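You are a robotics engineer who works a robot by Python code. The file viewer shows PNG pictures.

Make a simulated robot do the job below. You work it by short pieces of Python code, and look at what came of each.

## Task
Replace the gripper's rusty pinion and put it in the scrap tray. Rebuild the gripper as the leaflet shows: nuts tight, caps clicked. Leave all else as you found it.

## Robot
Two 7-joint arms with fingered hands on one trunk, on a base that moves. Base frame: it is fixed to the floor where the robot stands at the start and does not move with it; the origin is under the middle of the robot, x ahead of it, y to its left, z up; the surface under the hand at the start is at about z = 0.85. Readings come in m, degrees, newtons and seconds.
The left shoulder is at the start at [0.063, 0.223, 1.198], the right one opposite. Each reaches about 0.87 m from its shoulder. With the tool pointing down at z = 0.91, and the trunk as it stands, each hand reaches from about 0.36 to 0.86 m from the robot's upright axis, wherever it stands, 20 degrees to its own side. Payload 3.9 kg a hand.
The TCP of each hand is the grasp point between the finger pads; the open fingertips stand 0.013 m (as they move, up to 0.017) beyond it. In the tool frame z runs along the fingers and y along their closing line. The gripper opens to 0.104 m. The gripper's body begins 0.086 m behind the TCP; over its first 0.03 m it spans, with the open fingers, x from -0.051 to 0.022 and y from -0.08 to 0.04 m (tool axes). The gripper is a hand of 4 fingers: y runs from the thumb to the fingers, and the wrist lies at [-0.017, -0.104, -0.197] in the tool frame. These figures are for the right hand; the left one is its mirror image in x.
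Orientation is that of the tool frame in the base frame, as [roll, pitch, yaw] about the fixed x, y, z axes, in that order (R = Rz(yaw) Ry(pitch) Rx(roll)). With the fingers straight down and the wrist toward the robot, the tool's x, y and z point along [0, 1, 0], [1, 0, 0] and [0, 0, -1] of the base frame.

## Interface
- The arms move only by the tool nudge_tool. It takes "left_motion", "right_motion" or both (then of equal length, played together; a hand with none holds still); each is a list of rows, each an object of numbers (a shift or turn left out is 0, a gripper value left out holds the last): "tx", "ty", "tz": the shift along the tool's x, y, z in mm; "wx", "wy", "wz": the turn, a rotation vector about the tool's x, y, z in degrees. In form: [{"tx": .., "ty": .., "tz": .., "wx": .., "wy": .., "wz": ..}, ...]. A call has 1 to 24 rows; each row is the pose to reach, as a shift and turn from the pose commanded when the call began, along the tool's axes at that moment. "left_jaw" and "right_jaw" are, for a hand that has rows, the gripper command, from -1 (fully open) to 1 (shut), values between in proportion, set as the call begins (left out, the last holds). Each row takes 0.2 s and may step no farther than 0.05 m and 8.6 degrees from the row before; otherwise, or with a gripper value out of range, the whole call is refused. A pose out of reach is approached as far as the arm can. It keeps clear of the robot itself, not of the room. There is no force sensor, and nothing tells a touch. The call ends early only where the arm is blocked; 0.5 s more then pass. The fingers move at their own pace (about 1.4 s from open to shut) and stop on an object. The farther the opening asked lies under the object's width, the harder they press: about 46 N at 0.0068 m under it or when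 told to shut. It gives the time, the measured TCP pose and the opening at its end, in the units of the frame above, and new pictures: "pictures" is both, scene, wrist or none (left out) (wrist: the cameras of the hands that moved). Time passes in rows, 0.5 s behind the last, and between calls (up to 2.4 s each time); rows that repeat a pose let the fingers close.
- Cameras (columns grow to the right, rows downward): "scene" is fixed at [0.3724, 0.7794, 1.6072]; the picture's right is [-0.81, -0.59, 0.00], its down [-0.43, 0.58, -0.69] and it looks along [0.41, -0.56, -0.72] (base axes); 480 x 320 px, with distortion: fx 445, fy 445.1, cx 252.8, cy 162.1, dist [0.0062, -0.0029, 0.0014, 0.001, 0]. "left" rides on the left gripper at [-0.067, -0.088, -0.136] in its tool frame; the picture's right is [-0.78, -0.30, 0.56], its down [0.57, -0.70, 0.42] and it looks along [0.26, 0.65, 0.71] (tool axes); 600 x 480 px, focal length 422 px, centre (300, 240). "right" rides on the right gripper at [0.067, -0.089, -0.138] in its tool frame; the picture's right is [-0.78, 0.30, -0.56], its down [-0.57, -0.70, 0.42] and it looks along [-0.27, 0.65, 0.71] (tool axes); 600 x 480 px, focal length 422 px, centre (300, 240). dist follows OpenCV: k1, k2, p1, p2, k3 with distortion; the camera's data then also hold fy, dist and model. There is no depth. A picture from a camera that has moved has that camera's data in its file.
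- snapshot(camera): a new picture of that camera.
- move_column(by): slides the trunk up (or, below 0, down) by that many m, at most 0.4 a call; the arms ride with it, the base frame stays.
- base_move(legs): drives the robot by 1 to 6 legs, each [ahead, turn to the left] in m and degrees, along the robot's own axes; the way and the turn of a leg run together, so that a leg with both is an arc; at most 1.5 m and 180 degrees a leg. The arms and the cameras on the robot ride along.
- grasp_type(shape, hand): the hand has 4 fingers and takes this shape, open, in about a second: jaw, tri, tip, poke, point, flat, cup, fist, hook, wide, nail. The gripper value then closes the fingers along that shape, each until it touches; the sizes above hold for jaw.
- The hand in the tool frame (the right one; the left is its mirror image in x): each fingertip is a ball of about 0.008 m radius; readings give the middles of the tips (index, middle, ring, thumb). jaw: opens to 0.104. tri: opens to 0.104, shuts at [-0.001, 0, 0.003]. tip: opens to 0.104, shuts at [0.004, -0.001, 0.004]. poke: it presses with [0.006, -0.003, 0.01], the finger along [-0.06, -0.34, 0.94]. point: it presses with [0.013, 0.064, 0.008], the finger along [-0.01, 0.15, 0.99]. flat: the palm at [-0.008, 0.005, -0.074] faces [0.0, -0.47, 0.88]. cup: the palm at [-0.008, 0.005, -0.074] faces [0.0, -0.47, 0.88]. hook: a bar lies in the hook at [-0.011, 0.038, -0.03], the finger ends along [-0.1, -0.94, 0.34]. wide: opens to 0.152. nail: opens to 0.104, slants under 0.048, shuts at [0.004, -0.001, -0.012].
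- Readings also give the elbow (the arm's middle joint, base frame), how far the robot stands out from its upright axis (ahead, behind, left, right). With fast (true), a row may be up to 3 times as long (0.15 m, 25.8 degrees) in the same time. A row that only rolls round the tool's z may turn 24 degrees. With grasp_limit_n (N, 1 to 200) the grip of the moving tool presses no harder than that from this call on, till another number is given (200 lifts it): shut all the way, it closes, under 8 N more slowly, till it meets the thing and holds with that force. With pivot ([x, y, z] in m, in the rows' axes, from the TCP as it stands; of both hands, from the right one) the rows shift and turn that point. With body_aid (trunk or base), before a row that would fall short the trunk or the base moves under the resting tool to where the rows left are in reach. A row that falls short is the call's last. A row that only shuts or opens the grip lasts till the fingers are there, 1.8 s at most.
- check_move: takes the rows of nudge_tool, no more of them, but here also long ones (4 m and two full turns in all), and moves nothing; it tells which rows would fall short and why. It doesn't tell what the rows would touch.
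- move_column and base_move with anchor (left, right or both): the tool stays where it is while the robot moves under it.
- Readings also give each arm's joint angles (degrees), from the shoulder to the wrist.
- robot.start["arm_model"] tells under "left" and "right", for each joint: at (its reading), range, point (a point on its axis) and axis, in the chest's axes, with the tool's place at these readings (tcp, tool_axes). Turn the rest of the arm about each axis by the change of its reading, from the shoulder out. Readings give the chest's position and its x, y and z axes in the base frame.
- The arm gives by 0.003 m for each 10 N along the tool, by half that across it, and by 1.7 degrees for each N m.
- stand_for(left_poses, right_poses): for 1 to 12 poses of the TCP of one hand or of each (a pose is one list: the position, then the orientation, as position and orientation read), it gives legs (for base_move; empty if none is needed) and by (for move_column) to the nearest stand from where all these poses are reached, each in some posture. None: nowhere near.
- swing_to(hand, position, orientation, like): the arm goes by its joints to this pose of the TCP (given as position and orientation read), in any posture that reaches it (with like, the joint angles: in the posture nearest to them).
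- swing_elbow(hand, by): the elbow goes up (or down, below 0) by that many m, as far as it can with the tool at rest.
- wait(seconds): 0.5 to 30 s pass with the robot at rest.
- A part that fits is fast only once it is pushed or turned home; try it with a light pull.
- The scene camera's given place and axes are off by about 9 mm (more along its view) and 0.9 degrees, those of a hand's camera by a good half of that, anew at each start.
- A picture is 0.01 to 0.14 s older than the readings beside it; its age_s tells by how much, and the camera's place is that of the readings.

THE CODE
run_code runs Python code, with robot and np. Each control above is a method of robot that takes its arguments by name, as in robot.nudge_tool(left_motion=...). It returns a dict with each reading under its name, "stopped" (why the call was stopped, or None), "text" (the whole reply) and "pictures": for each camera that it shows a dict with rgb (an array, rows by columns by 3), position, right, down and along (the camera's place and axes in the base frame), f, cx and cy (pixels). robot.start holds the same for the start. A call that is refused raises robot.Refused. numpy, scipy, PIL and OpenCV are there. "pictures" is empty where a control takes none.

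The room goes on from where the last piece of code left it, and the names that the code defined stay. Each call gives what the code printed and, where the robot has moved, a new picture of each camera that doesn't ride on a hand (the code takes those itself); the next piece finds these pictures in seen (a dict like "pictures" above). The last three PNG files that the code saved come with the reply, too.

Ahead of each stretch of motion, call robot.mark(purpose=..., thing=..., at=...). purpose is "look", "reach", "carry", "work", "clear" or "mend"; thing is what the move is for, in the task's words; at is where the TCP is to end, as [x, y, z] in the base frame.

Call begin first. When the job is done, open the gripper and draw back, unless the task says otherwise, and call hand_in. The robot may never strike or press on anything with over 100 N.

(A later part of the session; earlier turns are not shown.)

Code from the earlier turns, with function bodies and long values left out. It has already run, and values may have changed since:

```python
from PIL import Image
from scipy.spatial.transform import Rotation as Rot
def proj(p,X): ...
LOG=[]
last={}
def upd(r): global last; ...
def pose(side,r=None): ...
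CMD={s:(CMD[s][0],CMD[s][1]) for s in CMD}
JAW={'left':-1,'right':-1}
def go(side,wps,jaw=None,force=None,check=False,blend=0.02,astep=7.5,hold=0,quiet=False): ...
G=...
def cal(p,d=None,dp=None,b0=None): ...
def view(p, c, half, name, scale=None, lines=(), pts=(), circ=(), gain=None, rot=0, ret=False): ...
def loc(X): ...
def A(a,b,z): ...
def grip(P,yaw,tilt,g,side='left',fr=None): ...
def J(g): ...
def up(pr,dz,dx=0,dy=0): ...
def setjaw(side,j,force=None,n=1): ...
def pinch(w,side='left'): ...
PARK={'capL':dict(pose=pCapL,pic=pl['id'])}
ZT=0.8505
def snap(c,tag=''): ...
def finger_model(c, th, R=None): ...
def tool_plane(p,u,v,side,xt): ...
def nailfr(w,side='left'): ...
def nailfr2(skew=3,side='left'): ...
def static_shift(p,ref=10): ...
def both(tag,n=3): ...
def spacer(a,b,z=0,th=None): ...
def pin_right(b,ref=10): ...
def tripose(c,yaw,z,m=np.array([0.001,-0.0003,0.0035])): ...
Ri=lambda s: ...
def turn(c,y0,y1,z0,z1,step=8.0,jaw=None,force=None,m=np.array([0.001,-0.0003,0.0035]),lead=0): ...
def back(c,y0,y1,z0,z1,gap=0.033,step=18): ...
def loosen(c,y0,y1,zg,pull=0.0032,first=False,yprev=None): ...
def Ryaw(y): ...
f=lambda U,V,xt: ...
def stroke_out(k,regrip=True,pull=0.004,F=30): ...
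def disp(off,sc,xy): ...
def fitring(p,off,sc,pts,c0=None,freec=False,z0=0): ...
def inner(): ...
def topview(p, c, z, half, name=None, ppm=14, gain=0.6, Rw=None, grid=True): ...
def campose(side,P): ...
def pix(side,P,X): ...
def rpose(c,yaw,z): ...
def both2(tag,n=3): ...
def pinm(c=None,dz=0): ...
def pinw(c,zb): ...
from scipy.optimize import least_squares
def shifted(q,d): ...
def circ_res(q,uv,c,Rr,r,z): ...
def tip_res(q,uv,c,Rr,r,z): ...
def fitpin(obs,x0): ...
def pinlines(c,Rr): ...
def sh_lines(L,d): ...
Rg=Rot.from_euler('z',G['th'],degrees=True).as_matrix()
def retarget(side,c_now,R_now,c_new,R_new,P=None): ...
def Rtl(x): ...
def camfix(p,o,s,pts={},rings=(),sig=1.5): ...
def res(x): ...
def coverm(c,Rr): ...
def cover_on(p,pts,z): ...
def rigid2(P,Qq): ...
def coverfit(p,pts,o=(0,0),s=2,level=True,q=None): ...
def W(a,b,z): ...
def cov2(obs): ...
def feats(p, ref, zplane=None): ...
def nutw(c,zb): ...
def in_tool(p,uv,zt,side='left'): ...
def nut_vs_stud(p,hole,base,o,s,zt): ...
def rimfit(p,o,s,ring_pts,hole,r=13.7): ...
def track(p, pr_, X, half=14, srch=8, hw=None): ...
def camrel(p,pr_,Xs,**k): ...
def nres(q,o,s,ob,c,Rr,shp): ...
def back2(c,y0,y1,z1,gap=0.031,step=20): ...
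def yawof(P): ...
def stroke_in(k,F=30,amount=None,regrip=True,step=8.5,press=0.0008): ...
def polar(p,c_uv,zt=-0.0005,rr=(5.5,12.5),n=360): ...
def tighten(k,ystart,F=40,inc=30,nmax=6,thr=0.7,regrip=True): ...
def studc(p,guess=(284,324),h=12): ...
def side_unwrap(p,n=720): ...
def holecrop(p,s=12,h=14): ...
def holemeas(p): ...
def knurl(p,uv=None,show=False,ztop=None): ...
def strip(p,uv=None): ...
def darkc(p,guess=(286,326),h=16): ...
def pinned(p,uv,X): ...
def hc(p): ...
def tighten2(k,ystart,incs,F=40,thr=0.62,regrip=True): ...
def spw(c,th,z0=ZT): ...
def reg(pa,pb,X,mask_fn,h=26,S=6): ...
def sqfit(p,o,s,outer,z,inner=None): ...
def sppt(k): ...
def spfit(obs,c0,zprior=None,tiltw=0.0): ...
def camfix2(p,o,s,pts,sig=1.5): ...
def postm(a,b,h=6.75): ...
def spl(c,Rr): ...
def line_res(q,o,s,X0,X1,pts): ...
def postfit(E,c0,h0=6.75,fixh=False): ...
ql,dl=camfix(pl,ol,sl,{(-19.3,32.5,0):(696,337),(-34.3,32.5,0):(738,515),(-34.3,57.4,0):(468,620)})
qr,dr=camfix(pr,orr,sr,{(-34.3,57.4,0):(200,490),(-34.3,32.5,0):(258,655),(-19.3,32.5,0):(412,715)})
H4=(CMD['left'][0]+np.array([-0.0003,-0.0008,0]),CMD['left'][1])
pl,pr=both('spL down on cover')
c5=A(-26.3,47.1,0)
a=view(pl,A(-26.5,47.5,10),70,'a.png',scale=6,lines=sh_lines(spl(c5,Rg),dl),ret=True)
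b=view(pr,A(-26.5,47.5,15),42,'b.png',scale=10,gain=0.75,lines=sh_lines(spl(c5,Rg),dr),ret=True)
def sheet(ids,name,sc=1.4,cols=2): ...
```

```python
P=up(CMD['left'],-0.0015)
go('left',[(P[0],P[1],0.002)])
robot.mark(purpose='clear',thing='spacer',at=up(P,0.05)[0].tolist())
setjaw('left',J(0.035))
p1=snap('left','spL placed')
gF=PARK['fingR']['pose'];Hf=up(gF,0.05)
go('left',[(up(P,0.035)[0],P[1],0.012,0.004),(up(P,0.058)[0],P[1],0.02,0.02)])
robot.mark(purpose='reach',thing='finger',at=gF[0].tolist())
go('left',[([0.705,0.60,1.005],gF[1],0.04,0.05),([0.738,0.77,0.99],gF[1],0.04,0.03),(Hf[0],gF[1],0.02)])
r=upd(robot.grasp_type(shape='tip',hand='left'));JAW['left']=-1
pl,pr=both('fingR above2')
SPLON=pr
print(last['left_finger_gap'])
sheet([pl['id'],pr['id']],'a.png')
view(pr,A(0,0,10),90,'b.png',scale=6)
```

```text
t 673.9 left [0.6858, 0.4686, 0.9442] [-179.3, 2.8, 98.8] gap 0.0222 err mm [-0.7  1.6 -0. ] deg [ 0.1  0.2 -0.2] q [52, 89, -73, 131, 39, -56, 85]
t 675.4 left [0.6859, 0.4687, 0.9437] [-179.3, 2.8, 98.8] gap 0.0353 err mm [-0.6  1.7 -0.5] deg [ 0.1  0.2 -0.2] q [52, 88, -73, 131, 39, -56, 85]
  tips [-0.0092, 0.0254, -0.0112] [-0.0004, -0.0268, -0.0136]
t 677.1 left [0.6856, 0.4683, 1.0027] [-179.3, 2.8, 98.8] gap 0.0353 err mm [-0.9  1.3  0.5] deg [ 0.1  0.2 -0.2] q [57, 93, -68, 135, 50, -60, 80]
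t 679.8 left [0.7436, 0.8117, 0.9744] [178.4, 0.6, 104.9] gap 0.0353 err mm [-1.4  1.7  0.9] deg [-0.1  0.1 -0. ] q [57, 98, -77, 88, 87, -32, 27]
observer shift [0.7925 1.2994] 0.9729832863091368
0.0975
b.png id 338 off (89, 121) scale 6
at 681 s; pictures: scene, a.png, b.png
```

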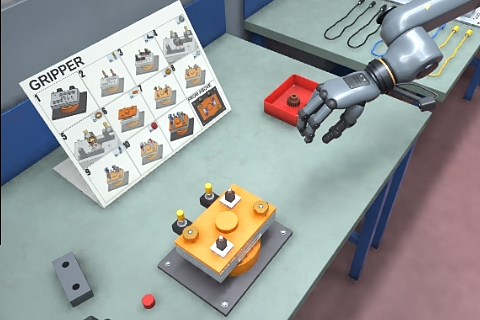

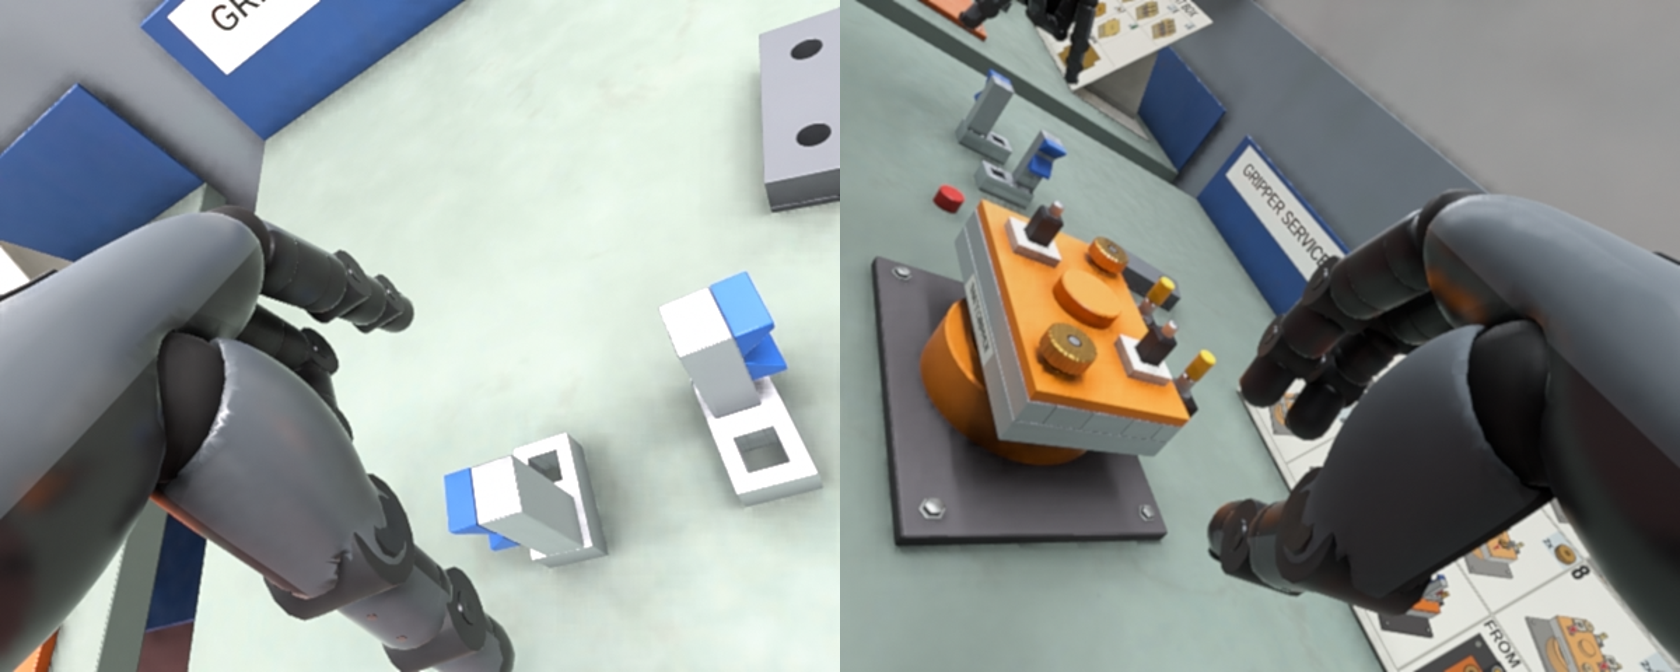

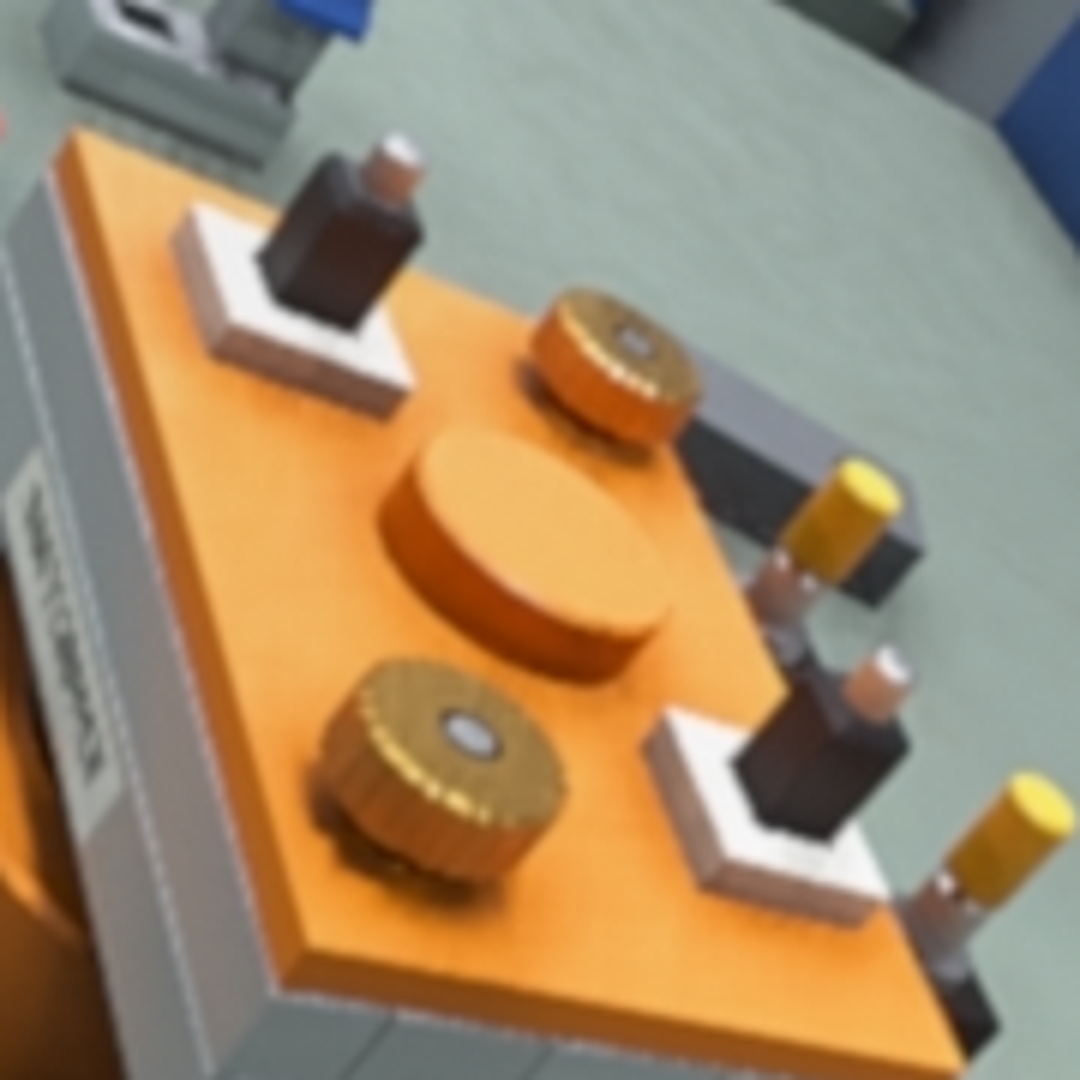

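```python
view(pl,(378,358),70,'a.png',scale=7,gain=1.6)
view(pl,(525,275),90,'b.png',scale=6,gain=1.6)
a=view(LOG[42],A(0,0,10),80,'c.png',scale=5,ret=True);b=view(pr,A(0,0,10),80,'c.png',scale=5,ret=True)
Image.fromarray(np.hstack([a,b])).save('c.png')
```

```text
a.png id 337 off (308, 288) scale 7
b.png id 337 off (435, 185) scale 6
c.png id 42 off (100, 130) scale 5
c.png id 338 off (99, 131) scale 5
at 681 s; pictures: a.png, b.png, c.png
```

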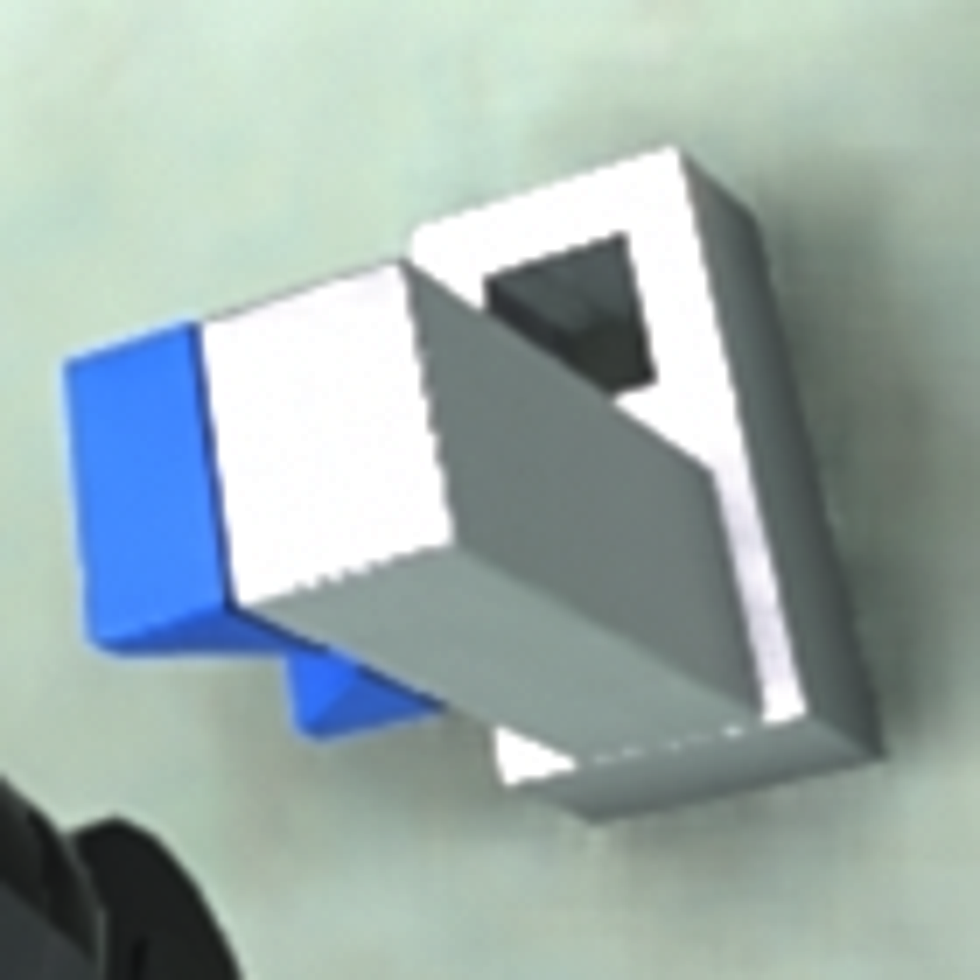

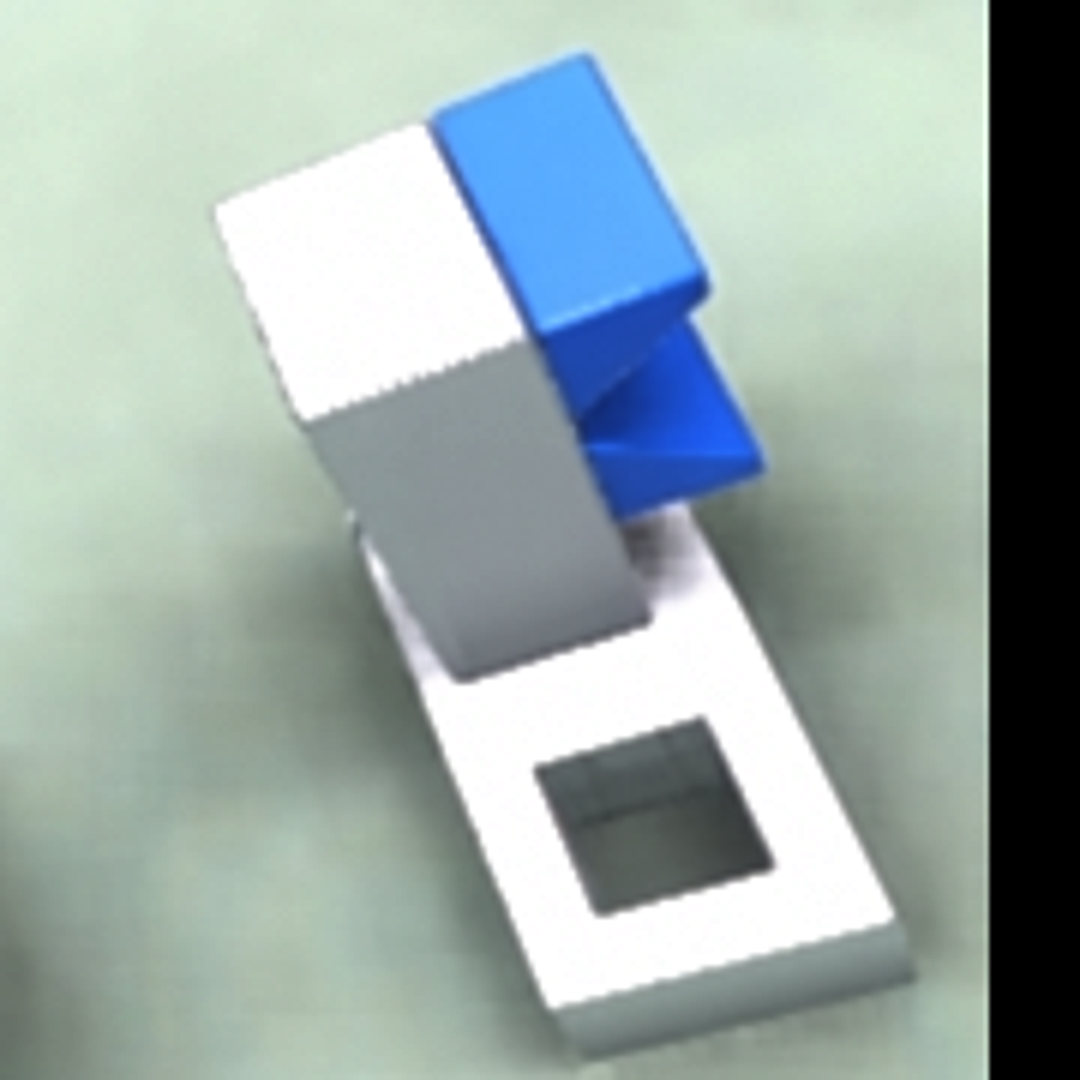

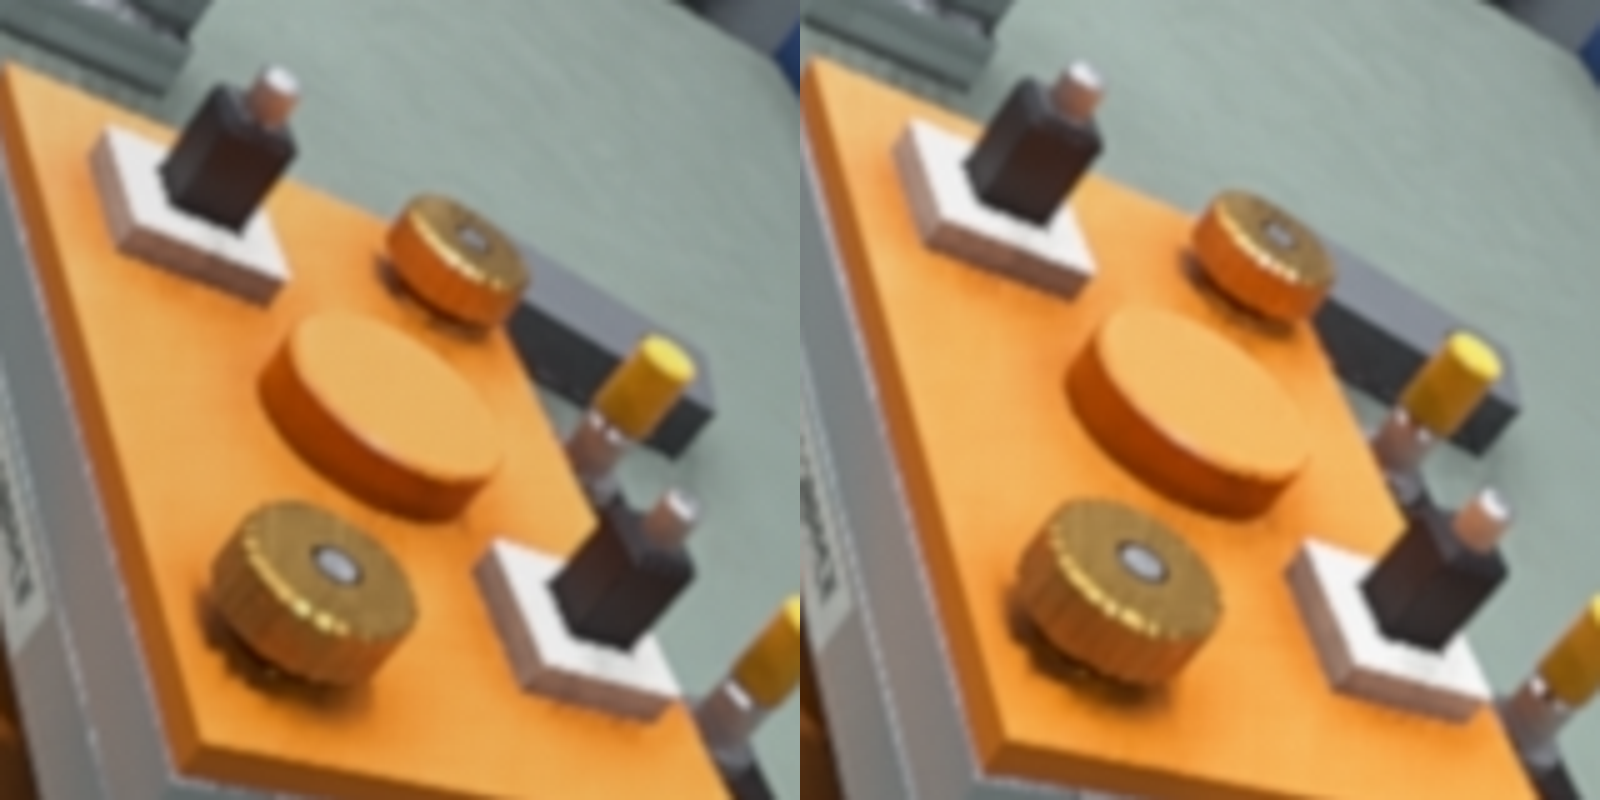

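```python
FD=dict(u0=-13,u1=37,w=13,h=7.25,hf=20,ua=17,va=-6.5,vb=9.5,H=80)
def fpt(k,D=None):
    D=D or FD;t,i=k[0],int(k[1])-1
    if t in 'fg': u=[D['u0'],D['u0'],D['u1'],D['u1']][i];v=[-1,1,1,-1][i]*D['w'];z=D['hf'] if t=='f' else 0
    elif t in 'hk': u=[-1,-1,1,1][i]*D['h'];v=[-1,1,1,-1][i]*D['h'];z=D['hf'] if t=='h' else 0
    else: u=[D['ua'],D['ua'],D['u1'],D['u1']][i];v=[D['va'],D['vb'],D['vb'],D['va']][i];z=D['H'] if t=='t' else D['hf']
    return np.array([u,v,z])/1000
def fl(c,R):
    L=[[c+R@fpt(t+k) for k in '12341'] for t in 'fghts']
    return L+[[c+R@fpt(a+k),c+R@fpt(b+k)] for a,b in('fg','ts') for k in '1234']
Rz_=lambda a:Rot.from_euler('z',a,degrees=True).as_matrix()
q=cal(pl)
oR={'f1':(412,232),'f2':(678,145),'f3':(806,712),'f4':(505,787),'g2':(755,215),'g3':(888,757),'g4':(595,826),'h1':(483,277),'h2':(626,233),'h3':(657,381),'t1':(200,325),'t2':(400,262),'t3':(453,542),'t4':(238,606),'s2':(715,470),'s3':(765,720),'s4':(577,768)}
oL={'f1':(895,915),'f2':(550,1010),'f3':(350,515),'g1':(917,978),'g2':(585,1062),'h1':(775,867),'h2':(598,918),'h3':(533,767),'h4':(706,714),'t1':(527,336),'t2':(305,422),'t3':(214,208),'t4':(423,121),'s1':(652,622),'s2':(462,684)}
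keys=list(FD)
def res(x):
    D=dict(zip(keys,x[6:]));r=[]
    for j,(o,s,P) in enumerate([((308,288),7,oR),((435,185),6,oL)]):
        c=np.r_[x[3*j:3*j+2]/1000,ZT];R=Rz_(x[3*j+2])
        for k,xy in P.items(): r+=list(proj(q,c+R@fpt(k,D))-disp(o,s,xy))
    return r
s_=least_squares(res,[772,806,180,754,720,0]+[FD[k] for k in keys])
print(s_.x[:6].round(2),dict(zip(keys,s_.x[6:].round(2))),np.sqrt(np.mean(s_.fun**2)))
FD.update(zip(keys,s_.x[6:]))
FR=(np.r_[s_.x[0:2]/1000,ZT],Rz_(s_.x[2]));FL=(np.r_[s_.x[3:5]/1000,ZT],Rz_(s_.x[5]))
mid=np.array([(FD['ua']+FD['u1'])/2,(FD['va']+FD['vb'])/2,70])/1000
print(FR[0]+FR[1]@mid,FL[0]+FL[1]@mid)
view(pl,(450,320),140,'a.png',scale=4,lines=fl(*FR)+fl(*FL))
view(LOG[41],(400,290),170,'b.png',scale=3,lines=fl(*FR)+fl(*FL))
view(pr,FR[0]+[0,-0.04,0.03],60,'c.png',scale=8,lines=fl(*FR)+fl(*FL))
print(pinch(0.020))
for i in (30,31,33,38,40): print(i,LOG[i]['tips']['left'][[0,3]].tolist())
```

```text
[770.46 804.72 179.95 753.14 718.62   1.17] {'u0': np.float64(-13.73), 'u1': np.float64(37.6), 'w': np.float64(13.8), 'h': np.float64(7.28), 'hf': np.float64(19.59), 'ua': np.float64(16.48), 'va': np.float64(-6.7), 'vb': np.float64(10.22), 'H': np.float64(79.47)} 0.3615918482644157
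[0.7434 0.803  0.9205] [0.7801 0.7209 0.9205]
a.png id 337 off (310, 180) scale 4
b.png id 41 off (230, 120) scale 3
c.png id 338 off (63, 48) scale 8
(array([-0.0034, -0.0018,  0.0032]), array([[ 0.9633, -0.2682,  0.0086],
       [ 0.2683,  0.9628, -0.0308],
       [-0.    ,  0.032 ,  0.9995]]))
30 [[-0.0082, 0.013, 0.0038], [0.0014, -0.0185, 0.0028]]
31 [[-0.008, 0.012, 0.0045], [0.0025, -0.0179, 0.003]]
33 [[-0.008, 0.012, 0.0045], [-0.001, -0.0199, 0.003]]
38 [[-0.0078, 0.0122, 0.0037], [0.0017, -0.0189, 0.003]]
40 [[-0.0078, 0.0122, 0.0037], [-0.0002, -0.0189, 0.0032]]
at 681 s; pictures: a.png, b.png, c.png
```

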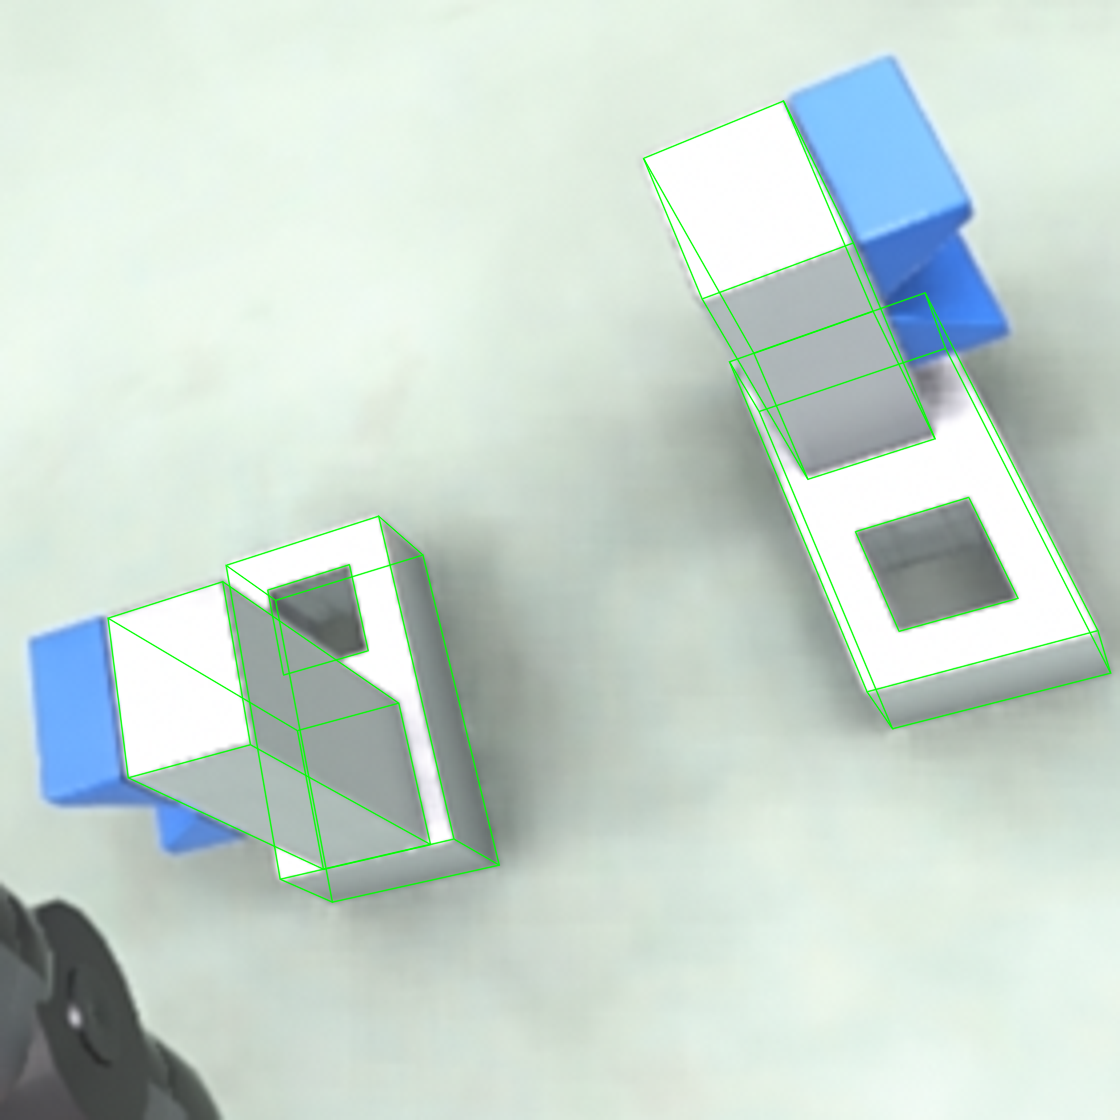

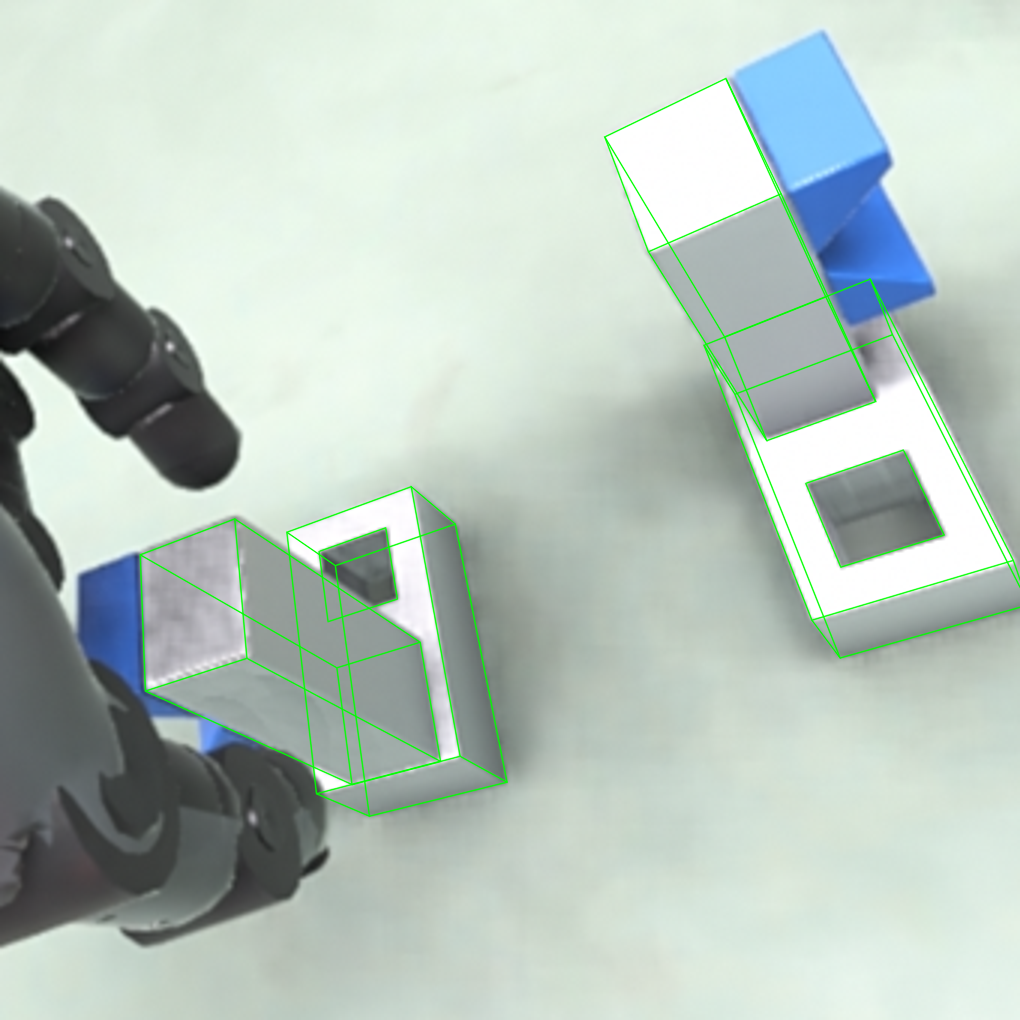

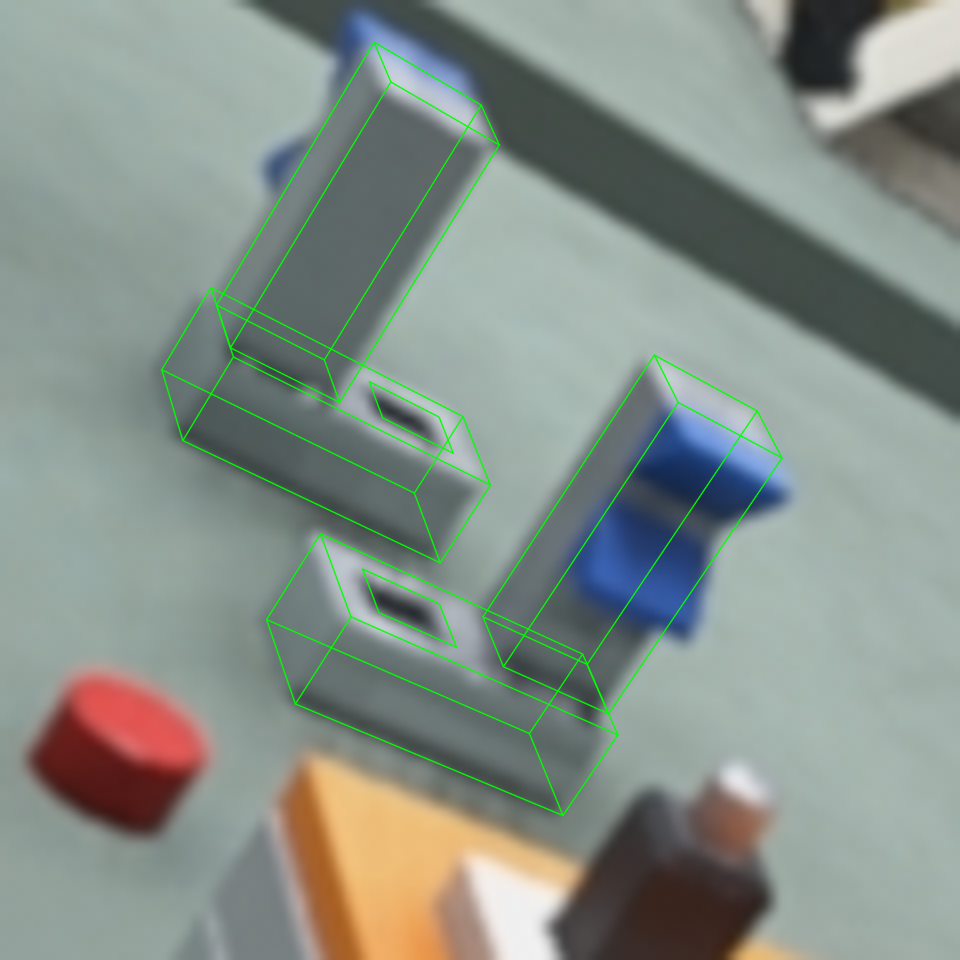

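```python
cF=FR[0]+FR[1]@(mid+[0,-0.0007,0])
gF=grip(cF,90,0,0.020);gF=(gF[0]+[0.0008,-0.001,0],gF[1]);print(gF[0],yawof(gF))
robot.mark(purpose='reach',thing='finger',at=gF[0].tolist())
go('left',[(up(gF,0.02)[0],gF[1],0.012,0.006),(gF[0],gF[1],0.008)],jaw=J(0.038))
p1=snap('left','fingR open2')
setjaw('left',1,20,n=2)
p2=snap('left','fingR closed2')
a=view(p1,FR[0]+FR[1]@mid-[0,0,0.03],100,'a.png',scale=4,lines=fl(*FR),ret=True)
b=view(p2,FR[0]+FR[1]@mid-[0,0,0.03],100,'a.png',scale=4,lines=fl(*FR),ret=True)
Image.fromarray(np.hstack([a,b])).save('a.png')
```

```text
[0.7449 0.8064 0.9237] 105.55813881240067
t 682.4 left [0.7454, 0.8076, 0.9226] [178.4, 0.6, 105.4] gap 0.0394 err mm [ 0.5  1.2 -1.1] deg [-0.1  0.1 -0.2] q [53, 94, -79, 86, 80, -27, 33]
t 684.1 left [0.7453, 0.8078, 0.9221] [178.4, 0.6, 105.4] gap 0.0131 err mm [ 0.4  1.4 -1.6] deg [-0.1  0.1 -0.2] q [53, 94, -79, 86, 80, -27, 33]
  tips [-0.0079, 0.0133, 0.0034] [0.003, -0.0191, 0.0027]
a.png id 339 off (238, 248) scale 4
a.png id 340 off (237, 248) scale 4
at 684 s; pictures: scene, a.png
```

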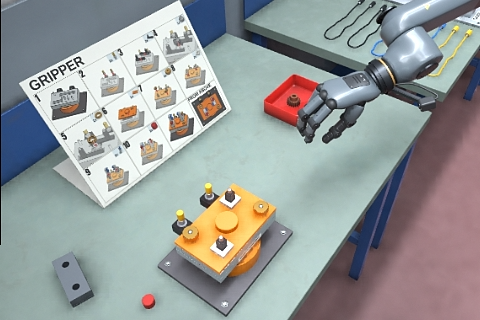

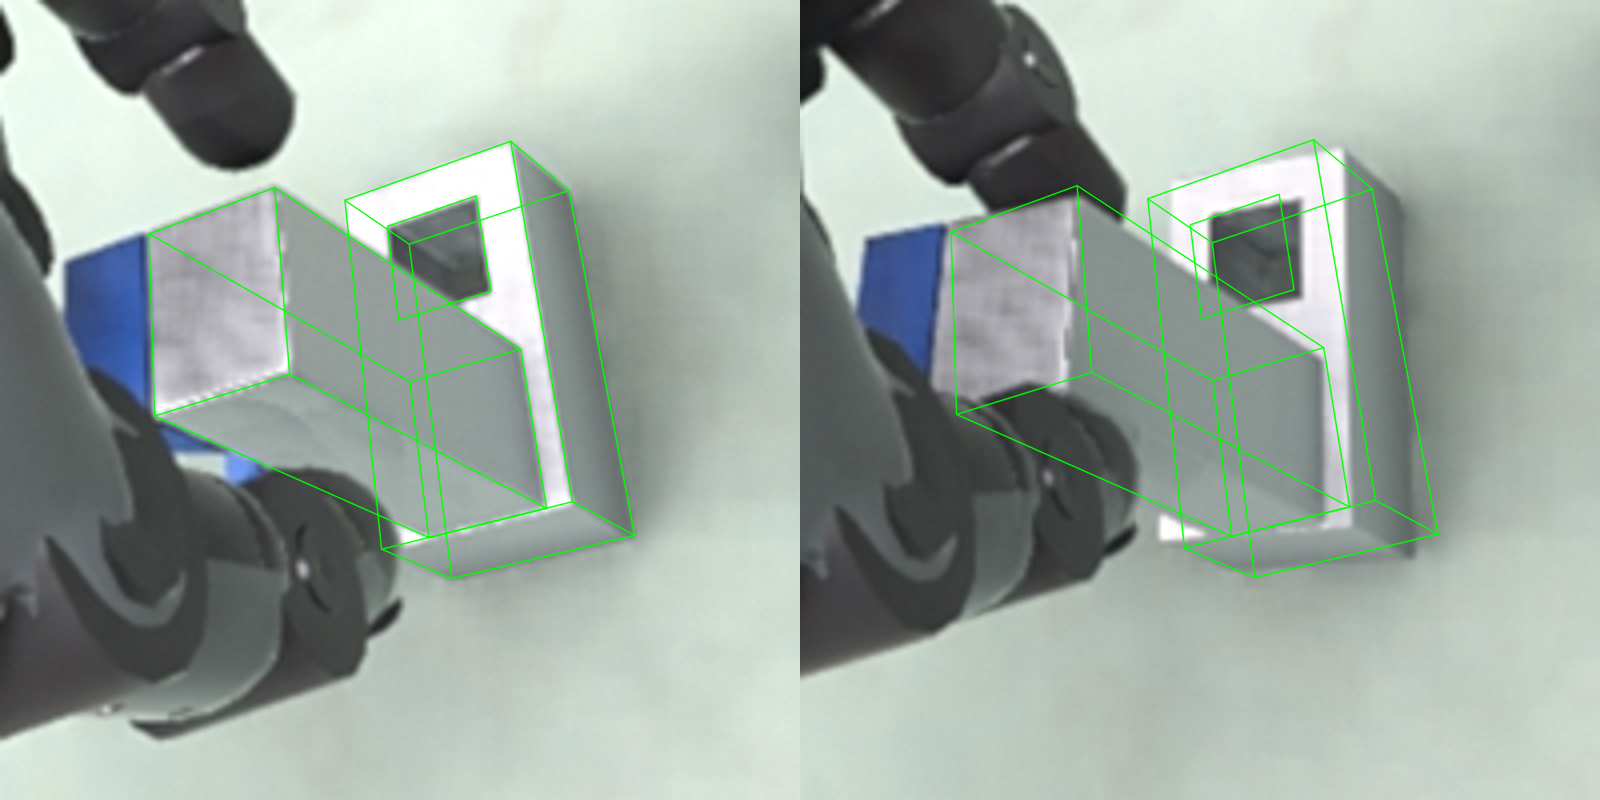

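```python
robot.mark(purpose='carry',thing='finger',at=up(gF,0.03)[0].tolist())
go('left',[(up(gF,0.008)[0],gF[1],0.004),(up(gF,0.03)[0],gF[1],0.009)],blend=0.002)
pl,pr=both('fingR lifted2')
view(pl,FR[0]+FR[1]@mid-[0,0,0.0],80,'a.png',scale=6,gain=1.3)
view(pr,FR[0]+[0,0,0.065],40,'b.png',scale=12)
print(pose('right')[0],LOG[10]['position'],last['right_fingertips'],last['left_elbow'] if 'left_elbow' in last else last.keys())
```

```text
t 685.6 left [0.744, 0.808, 0.9533] [178.4, 0.6, 105.4] gap 0.013 err mm [-0.9  1.6 -0.4] deg [-0.1  0.1 -0.2] q [55, 96, -77, 88, 83, -30, 31]
observer shift [0.7221 1.2756] 0.9726880583005374
a.png id 341 off (255, 265) scale 6
b.png id 342 off (89, 37) scale 12
[0.6478 0.2155 1.0421] [0.5069 0.1381 1.1226] [[0.0096, 0.0234, 0.0047], [-0.0116, 0.0227, 0.0043], [-0.0303, -0.0068, -0.0542], [0.0, -0.0248, 0.0032]] [0.3066, 0.716, 1.2553]
at 686 s; pictures: scene, a.png, b.png
```

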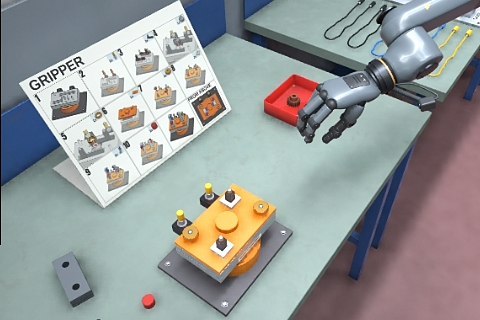

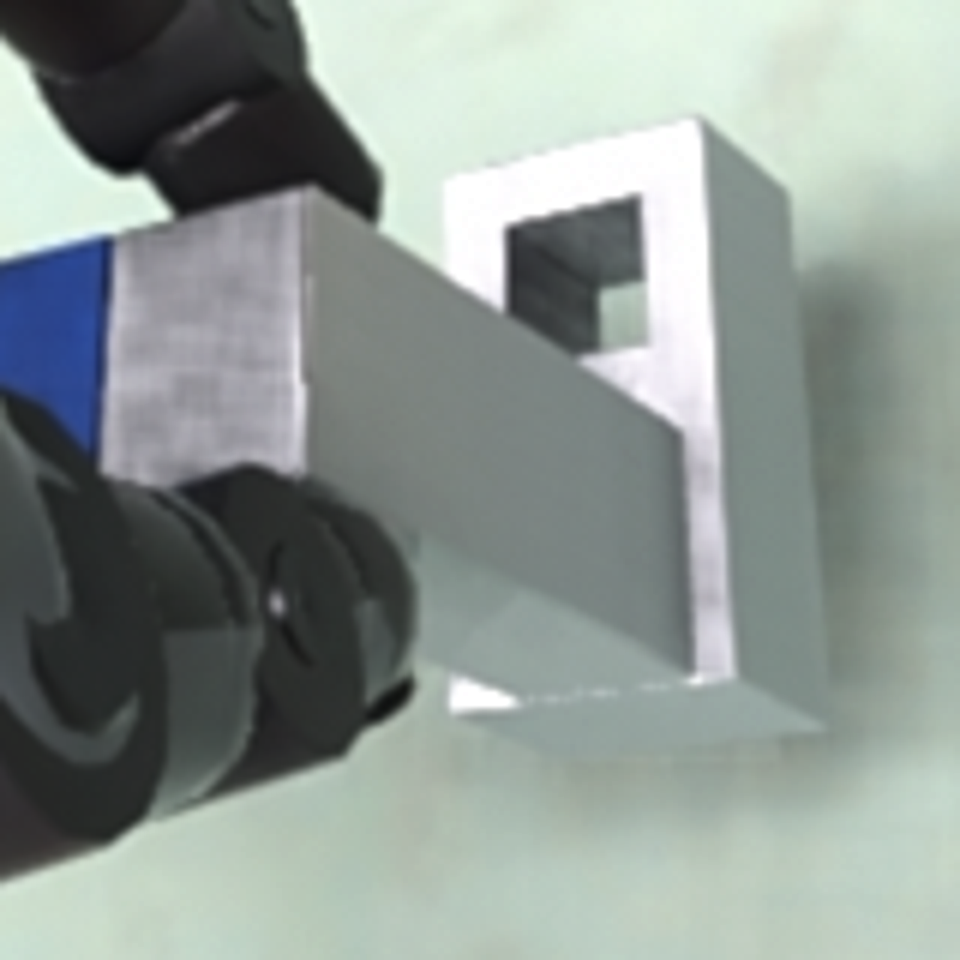

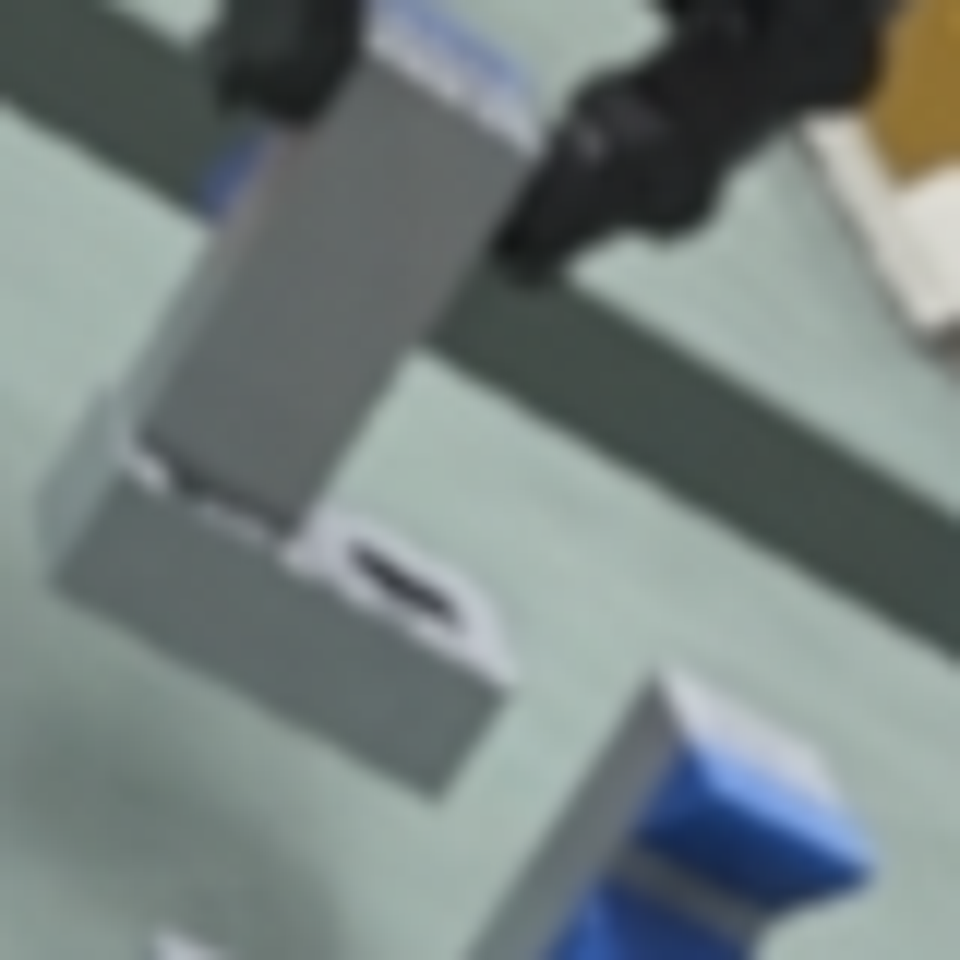

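```python
def ffit(obs,c0,R0,tiltw=0.0):
    def res(x):
        c=c0+x[:3]/1000;Rr=Rot.from_rotvec(x[3:],degrees=True).as_matrix()@R0;res.out=(c,Rr)
        return np.r_[np.ravel([proj(q,c+Rr@fpt(k))-disp(o,s,xy) for q,o,s,pts in obs for k,xy in pts.items()]),x[3:5]*tiltw]
    r=least_squares(res,np.zeros(6),loss='soft_l1');res(r.x);c,Rr=res.out
    print('finger hole',c,loc(c),'yaw',round(np.degrees(np.arctan2(Rr[1,0],Rr[0,0]))-G['th'],2),'lean',np.degrees(Rr[:2,2]).round(2),'rms',np.sqrt(np.mean(r.fun**2)).round(2));return c,Rr
obs=[(cal(pl),(255,265),6,{'f1':(443,183),'f2':(701,117),'f3':(737,678),'f4':(449,712),'g2':(790,190),'g3':(830,728),'h1':(505,228),'h2':(642,193),'h3':(650,346),'k1':(598,287),'t1':(112,238),'t2':(308,184),'s2':(683,433),'s3':(695,680),'s4':(522,704)})]
cF,RF=ffit(obs,FR[0]+[0,0,0.03],FR[1])
x,Rr=pose('left');INH=(Rr.T@(cF-x),Rr.T@RF);print(INH[0]*1e3)
Pt=retarget('left',cF,RF,A(27,-45.6,42),Rg@Rz_(180),P=pose('left'))
print(Pt[0],Rot.from_matrix(Pt[1]).as_euler('xyz',degrees=True))
view(pl,FR[0]+FR[1]@mid,80,'a.png',scale=6,gain=1.3,lines=fl(cF,RF))
view(pr,FR[0]+[0,0,0.065],40,'b.png',scale=12,lines=fl(cF,RF))
wps=[([0.742,0.79,1.02],gF[1],0.022,0.03),([0.725,0.66,1.075],Pt[1],0.035,0.06),(Pt[0]+[0,0.03,0.016],Pt[1],0.035,0.025),(Pt[0],Pt[1],0.012)]
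go('left',wps,check=True)
cam=Pt[0]+Pt[1]@[-0.067,-0.088,-0.136];wr=Pt[0]+Pt[1]@[0.017,-0.104,-0.197];print(cam,wr,np.array(last['right_elbow']))
xr,Rr2=pose('right');print(xr+Rr2@[-0.017,-0.104,-0.197],xr+Rr2@[0,0.04,-0.1],xr+Rr2@[-0.03,0.06,-0.05],Rr2)
```

```text
finger hole [0.7685 0.8019 0.8795] [ 53.3 385.4 -61.2] yaw 174.56 lean [0.51 0.39] rms 0.42
[-11.5976  19.9028  74.4959]
[0.7119 0.3744 1.0563] [177.8055   0.3549 110.8332]
a.png id 341 off (255, 265) scale 6
b.png id 342 off (89, 37) scale 12
[18] every row is in reach
left fingertips at the last pose, as now bent (base frame): [[0.725, 0.372, 1.053], [0.703, 0.384, 1.113], [0.693, 0.401, 1.12], [0.693, 0.37, 1.053]]
[0.6484 0.2795 1.1892] [0.6013 0.3518 1.2491] [ 0.4082 -0.2406  1.2642]
[0.5524 0.0579 1.1685] [0.6394 0.2079 1.1492] [0.6883 0.2233 1.1149] [[-0.8129  0.5068  0.2869]
 [ 0.582   0.7261  0.3663]
 [-0.0227  0.4647 -0.8852]]
at 686 s; pictures: scene, a.png, b.png
```

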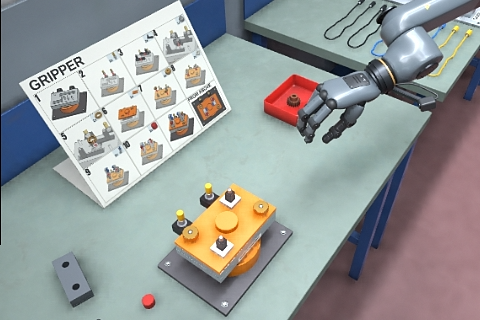

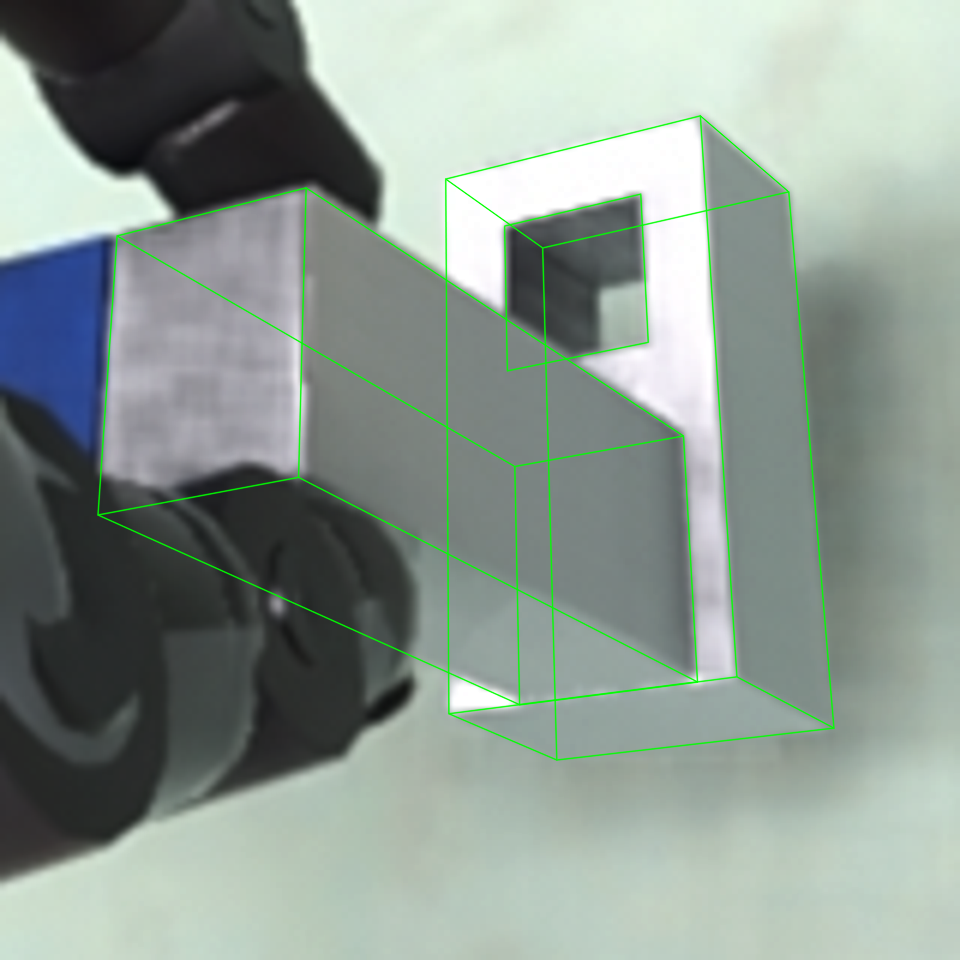

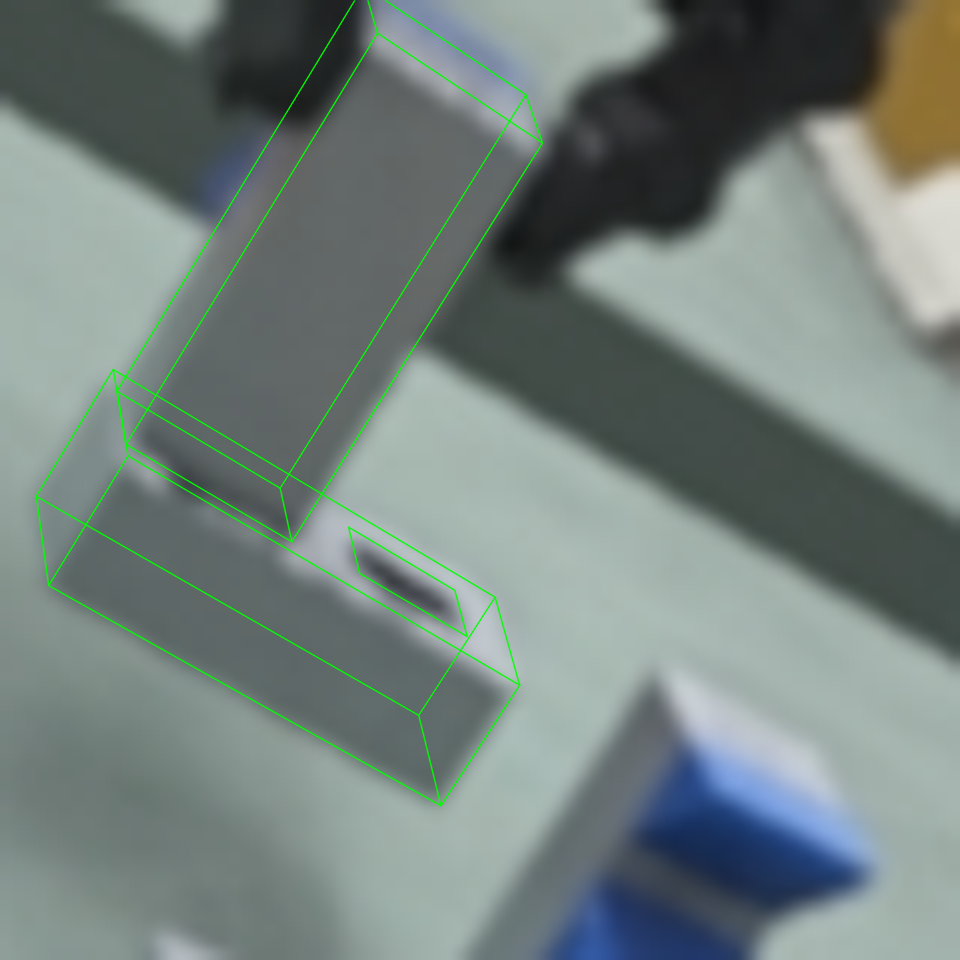

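```python
H=(Pt[0]+[0.0008,-0.001,0.0005],Pt[1])
robot.mark(purpose='carry',thing='finger',at=H[0].tolist())
wps=[([0.742,0.80,1.025],gF[1],0.022,0.025),([0.725,0.66,1.078],H[1],0.033,0.06),(H[0]+[0,0.02,0.016],H[1],0.033,0.02),(H[0],H[1],0.009)]
go('left',wps)
pl,pr=both('fingR hover')
def inhand(): x,Rr=pose('left');return x+Rr@INH[0],Rr@INH[1]
cF,RF=inhand()
view(pl,A(20,-45.6,45),100,'a.png',scale=5,lines=fl(cF,RF)+postm(27,-45.6))
view(pr,A(15,-45.6,50),70,'b.png',scale=7,lines=fl(cF,RF)+postm(27,-45.6))
```

```text
t 689.9 left [0.7118, 0.3747, 1.0577] [178.1, 0.2, 110.8] gap 0.0123 err mm [-0.9  1.3  0.9] deg [ 0.   0.3 -0. ] q [73, 71, -70, 130, 52, -88, 97]
observer shift [0.4129 0.9268] 0.9714888353023126
a.png id 343 off (268, 234) scale 5
b.png id 344 off (166, 147) scale 7
at 690 s; pictures: scene, a.png, b.png
```

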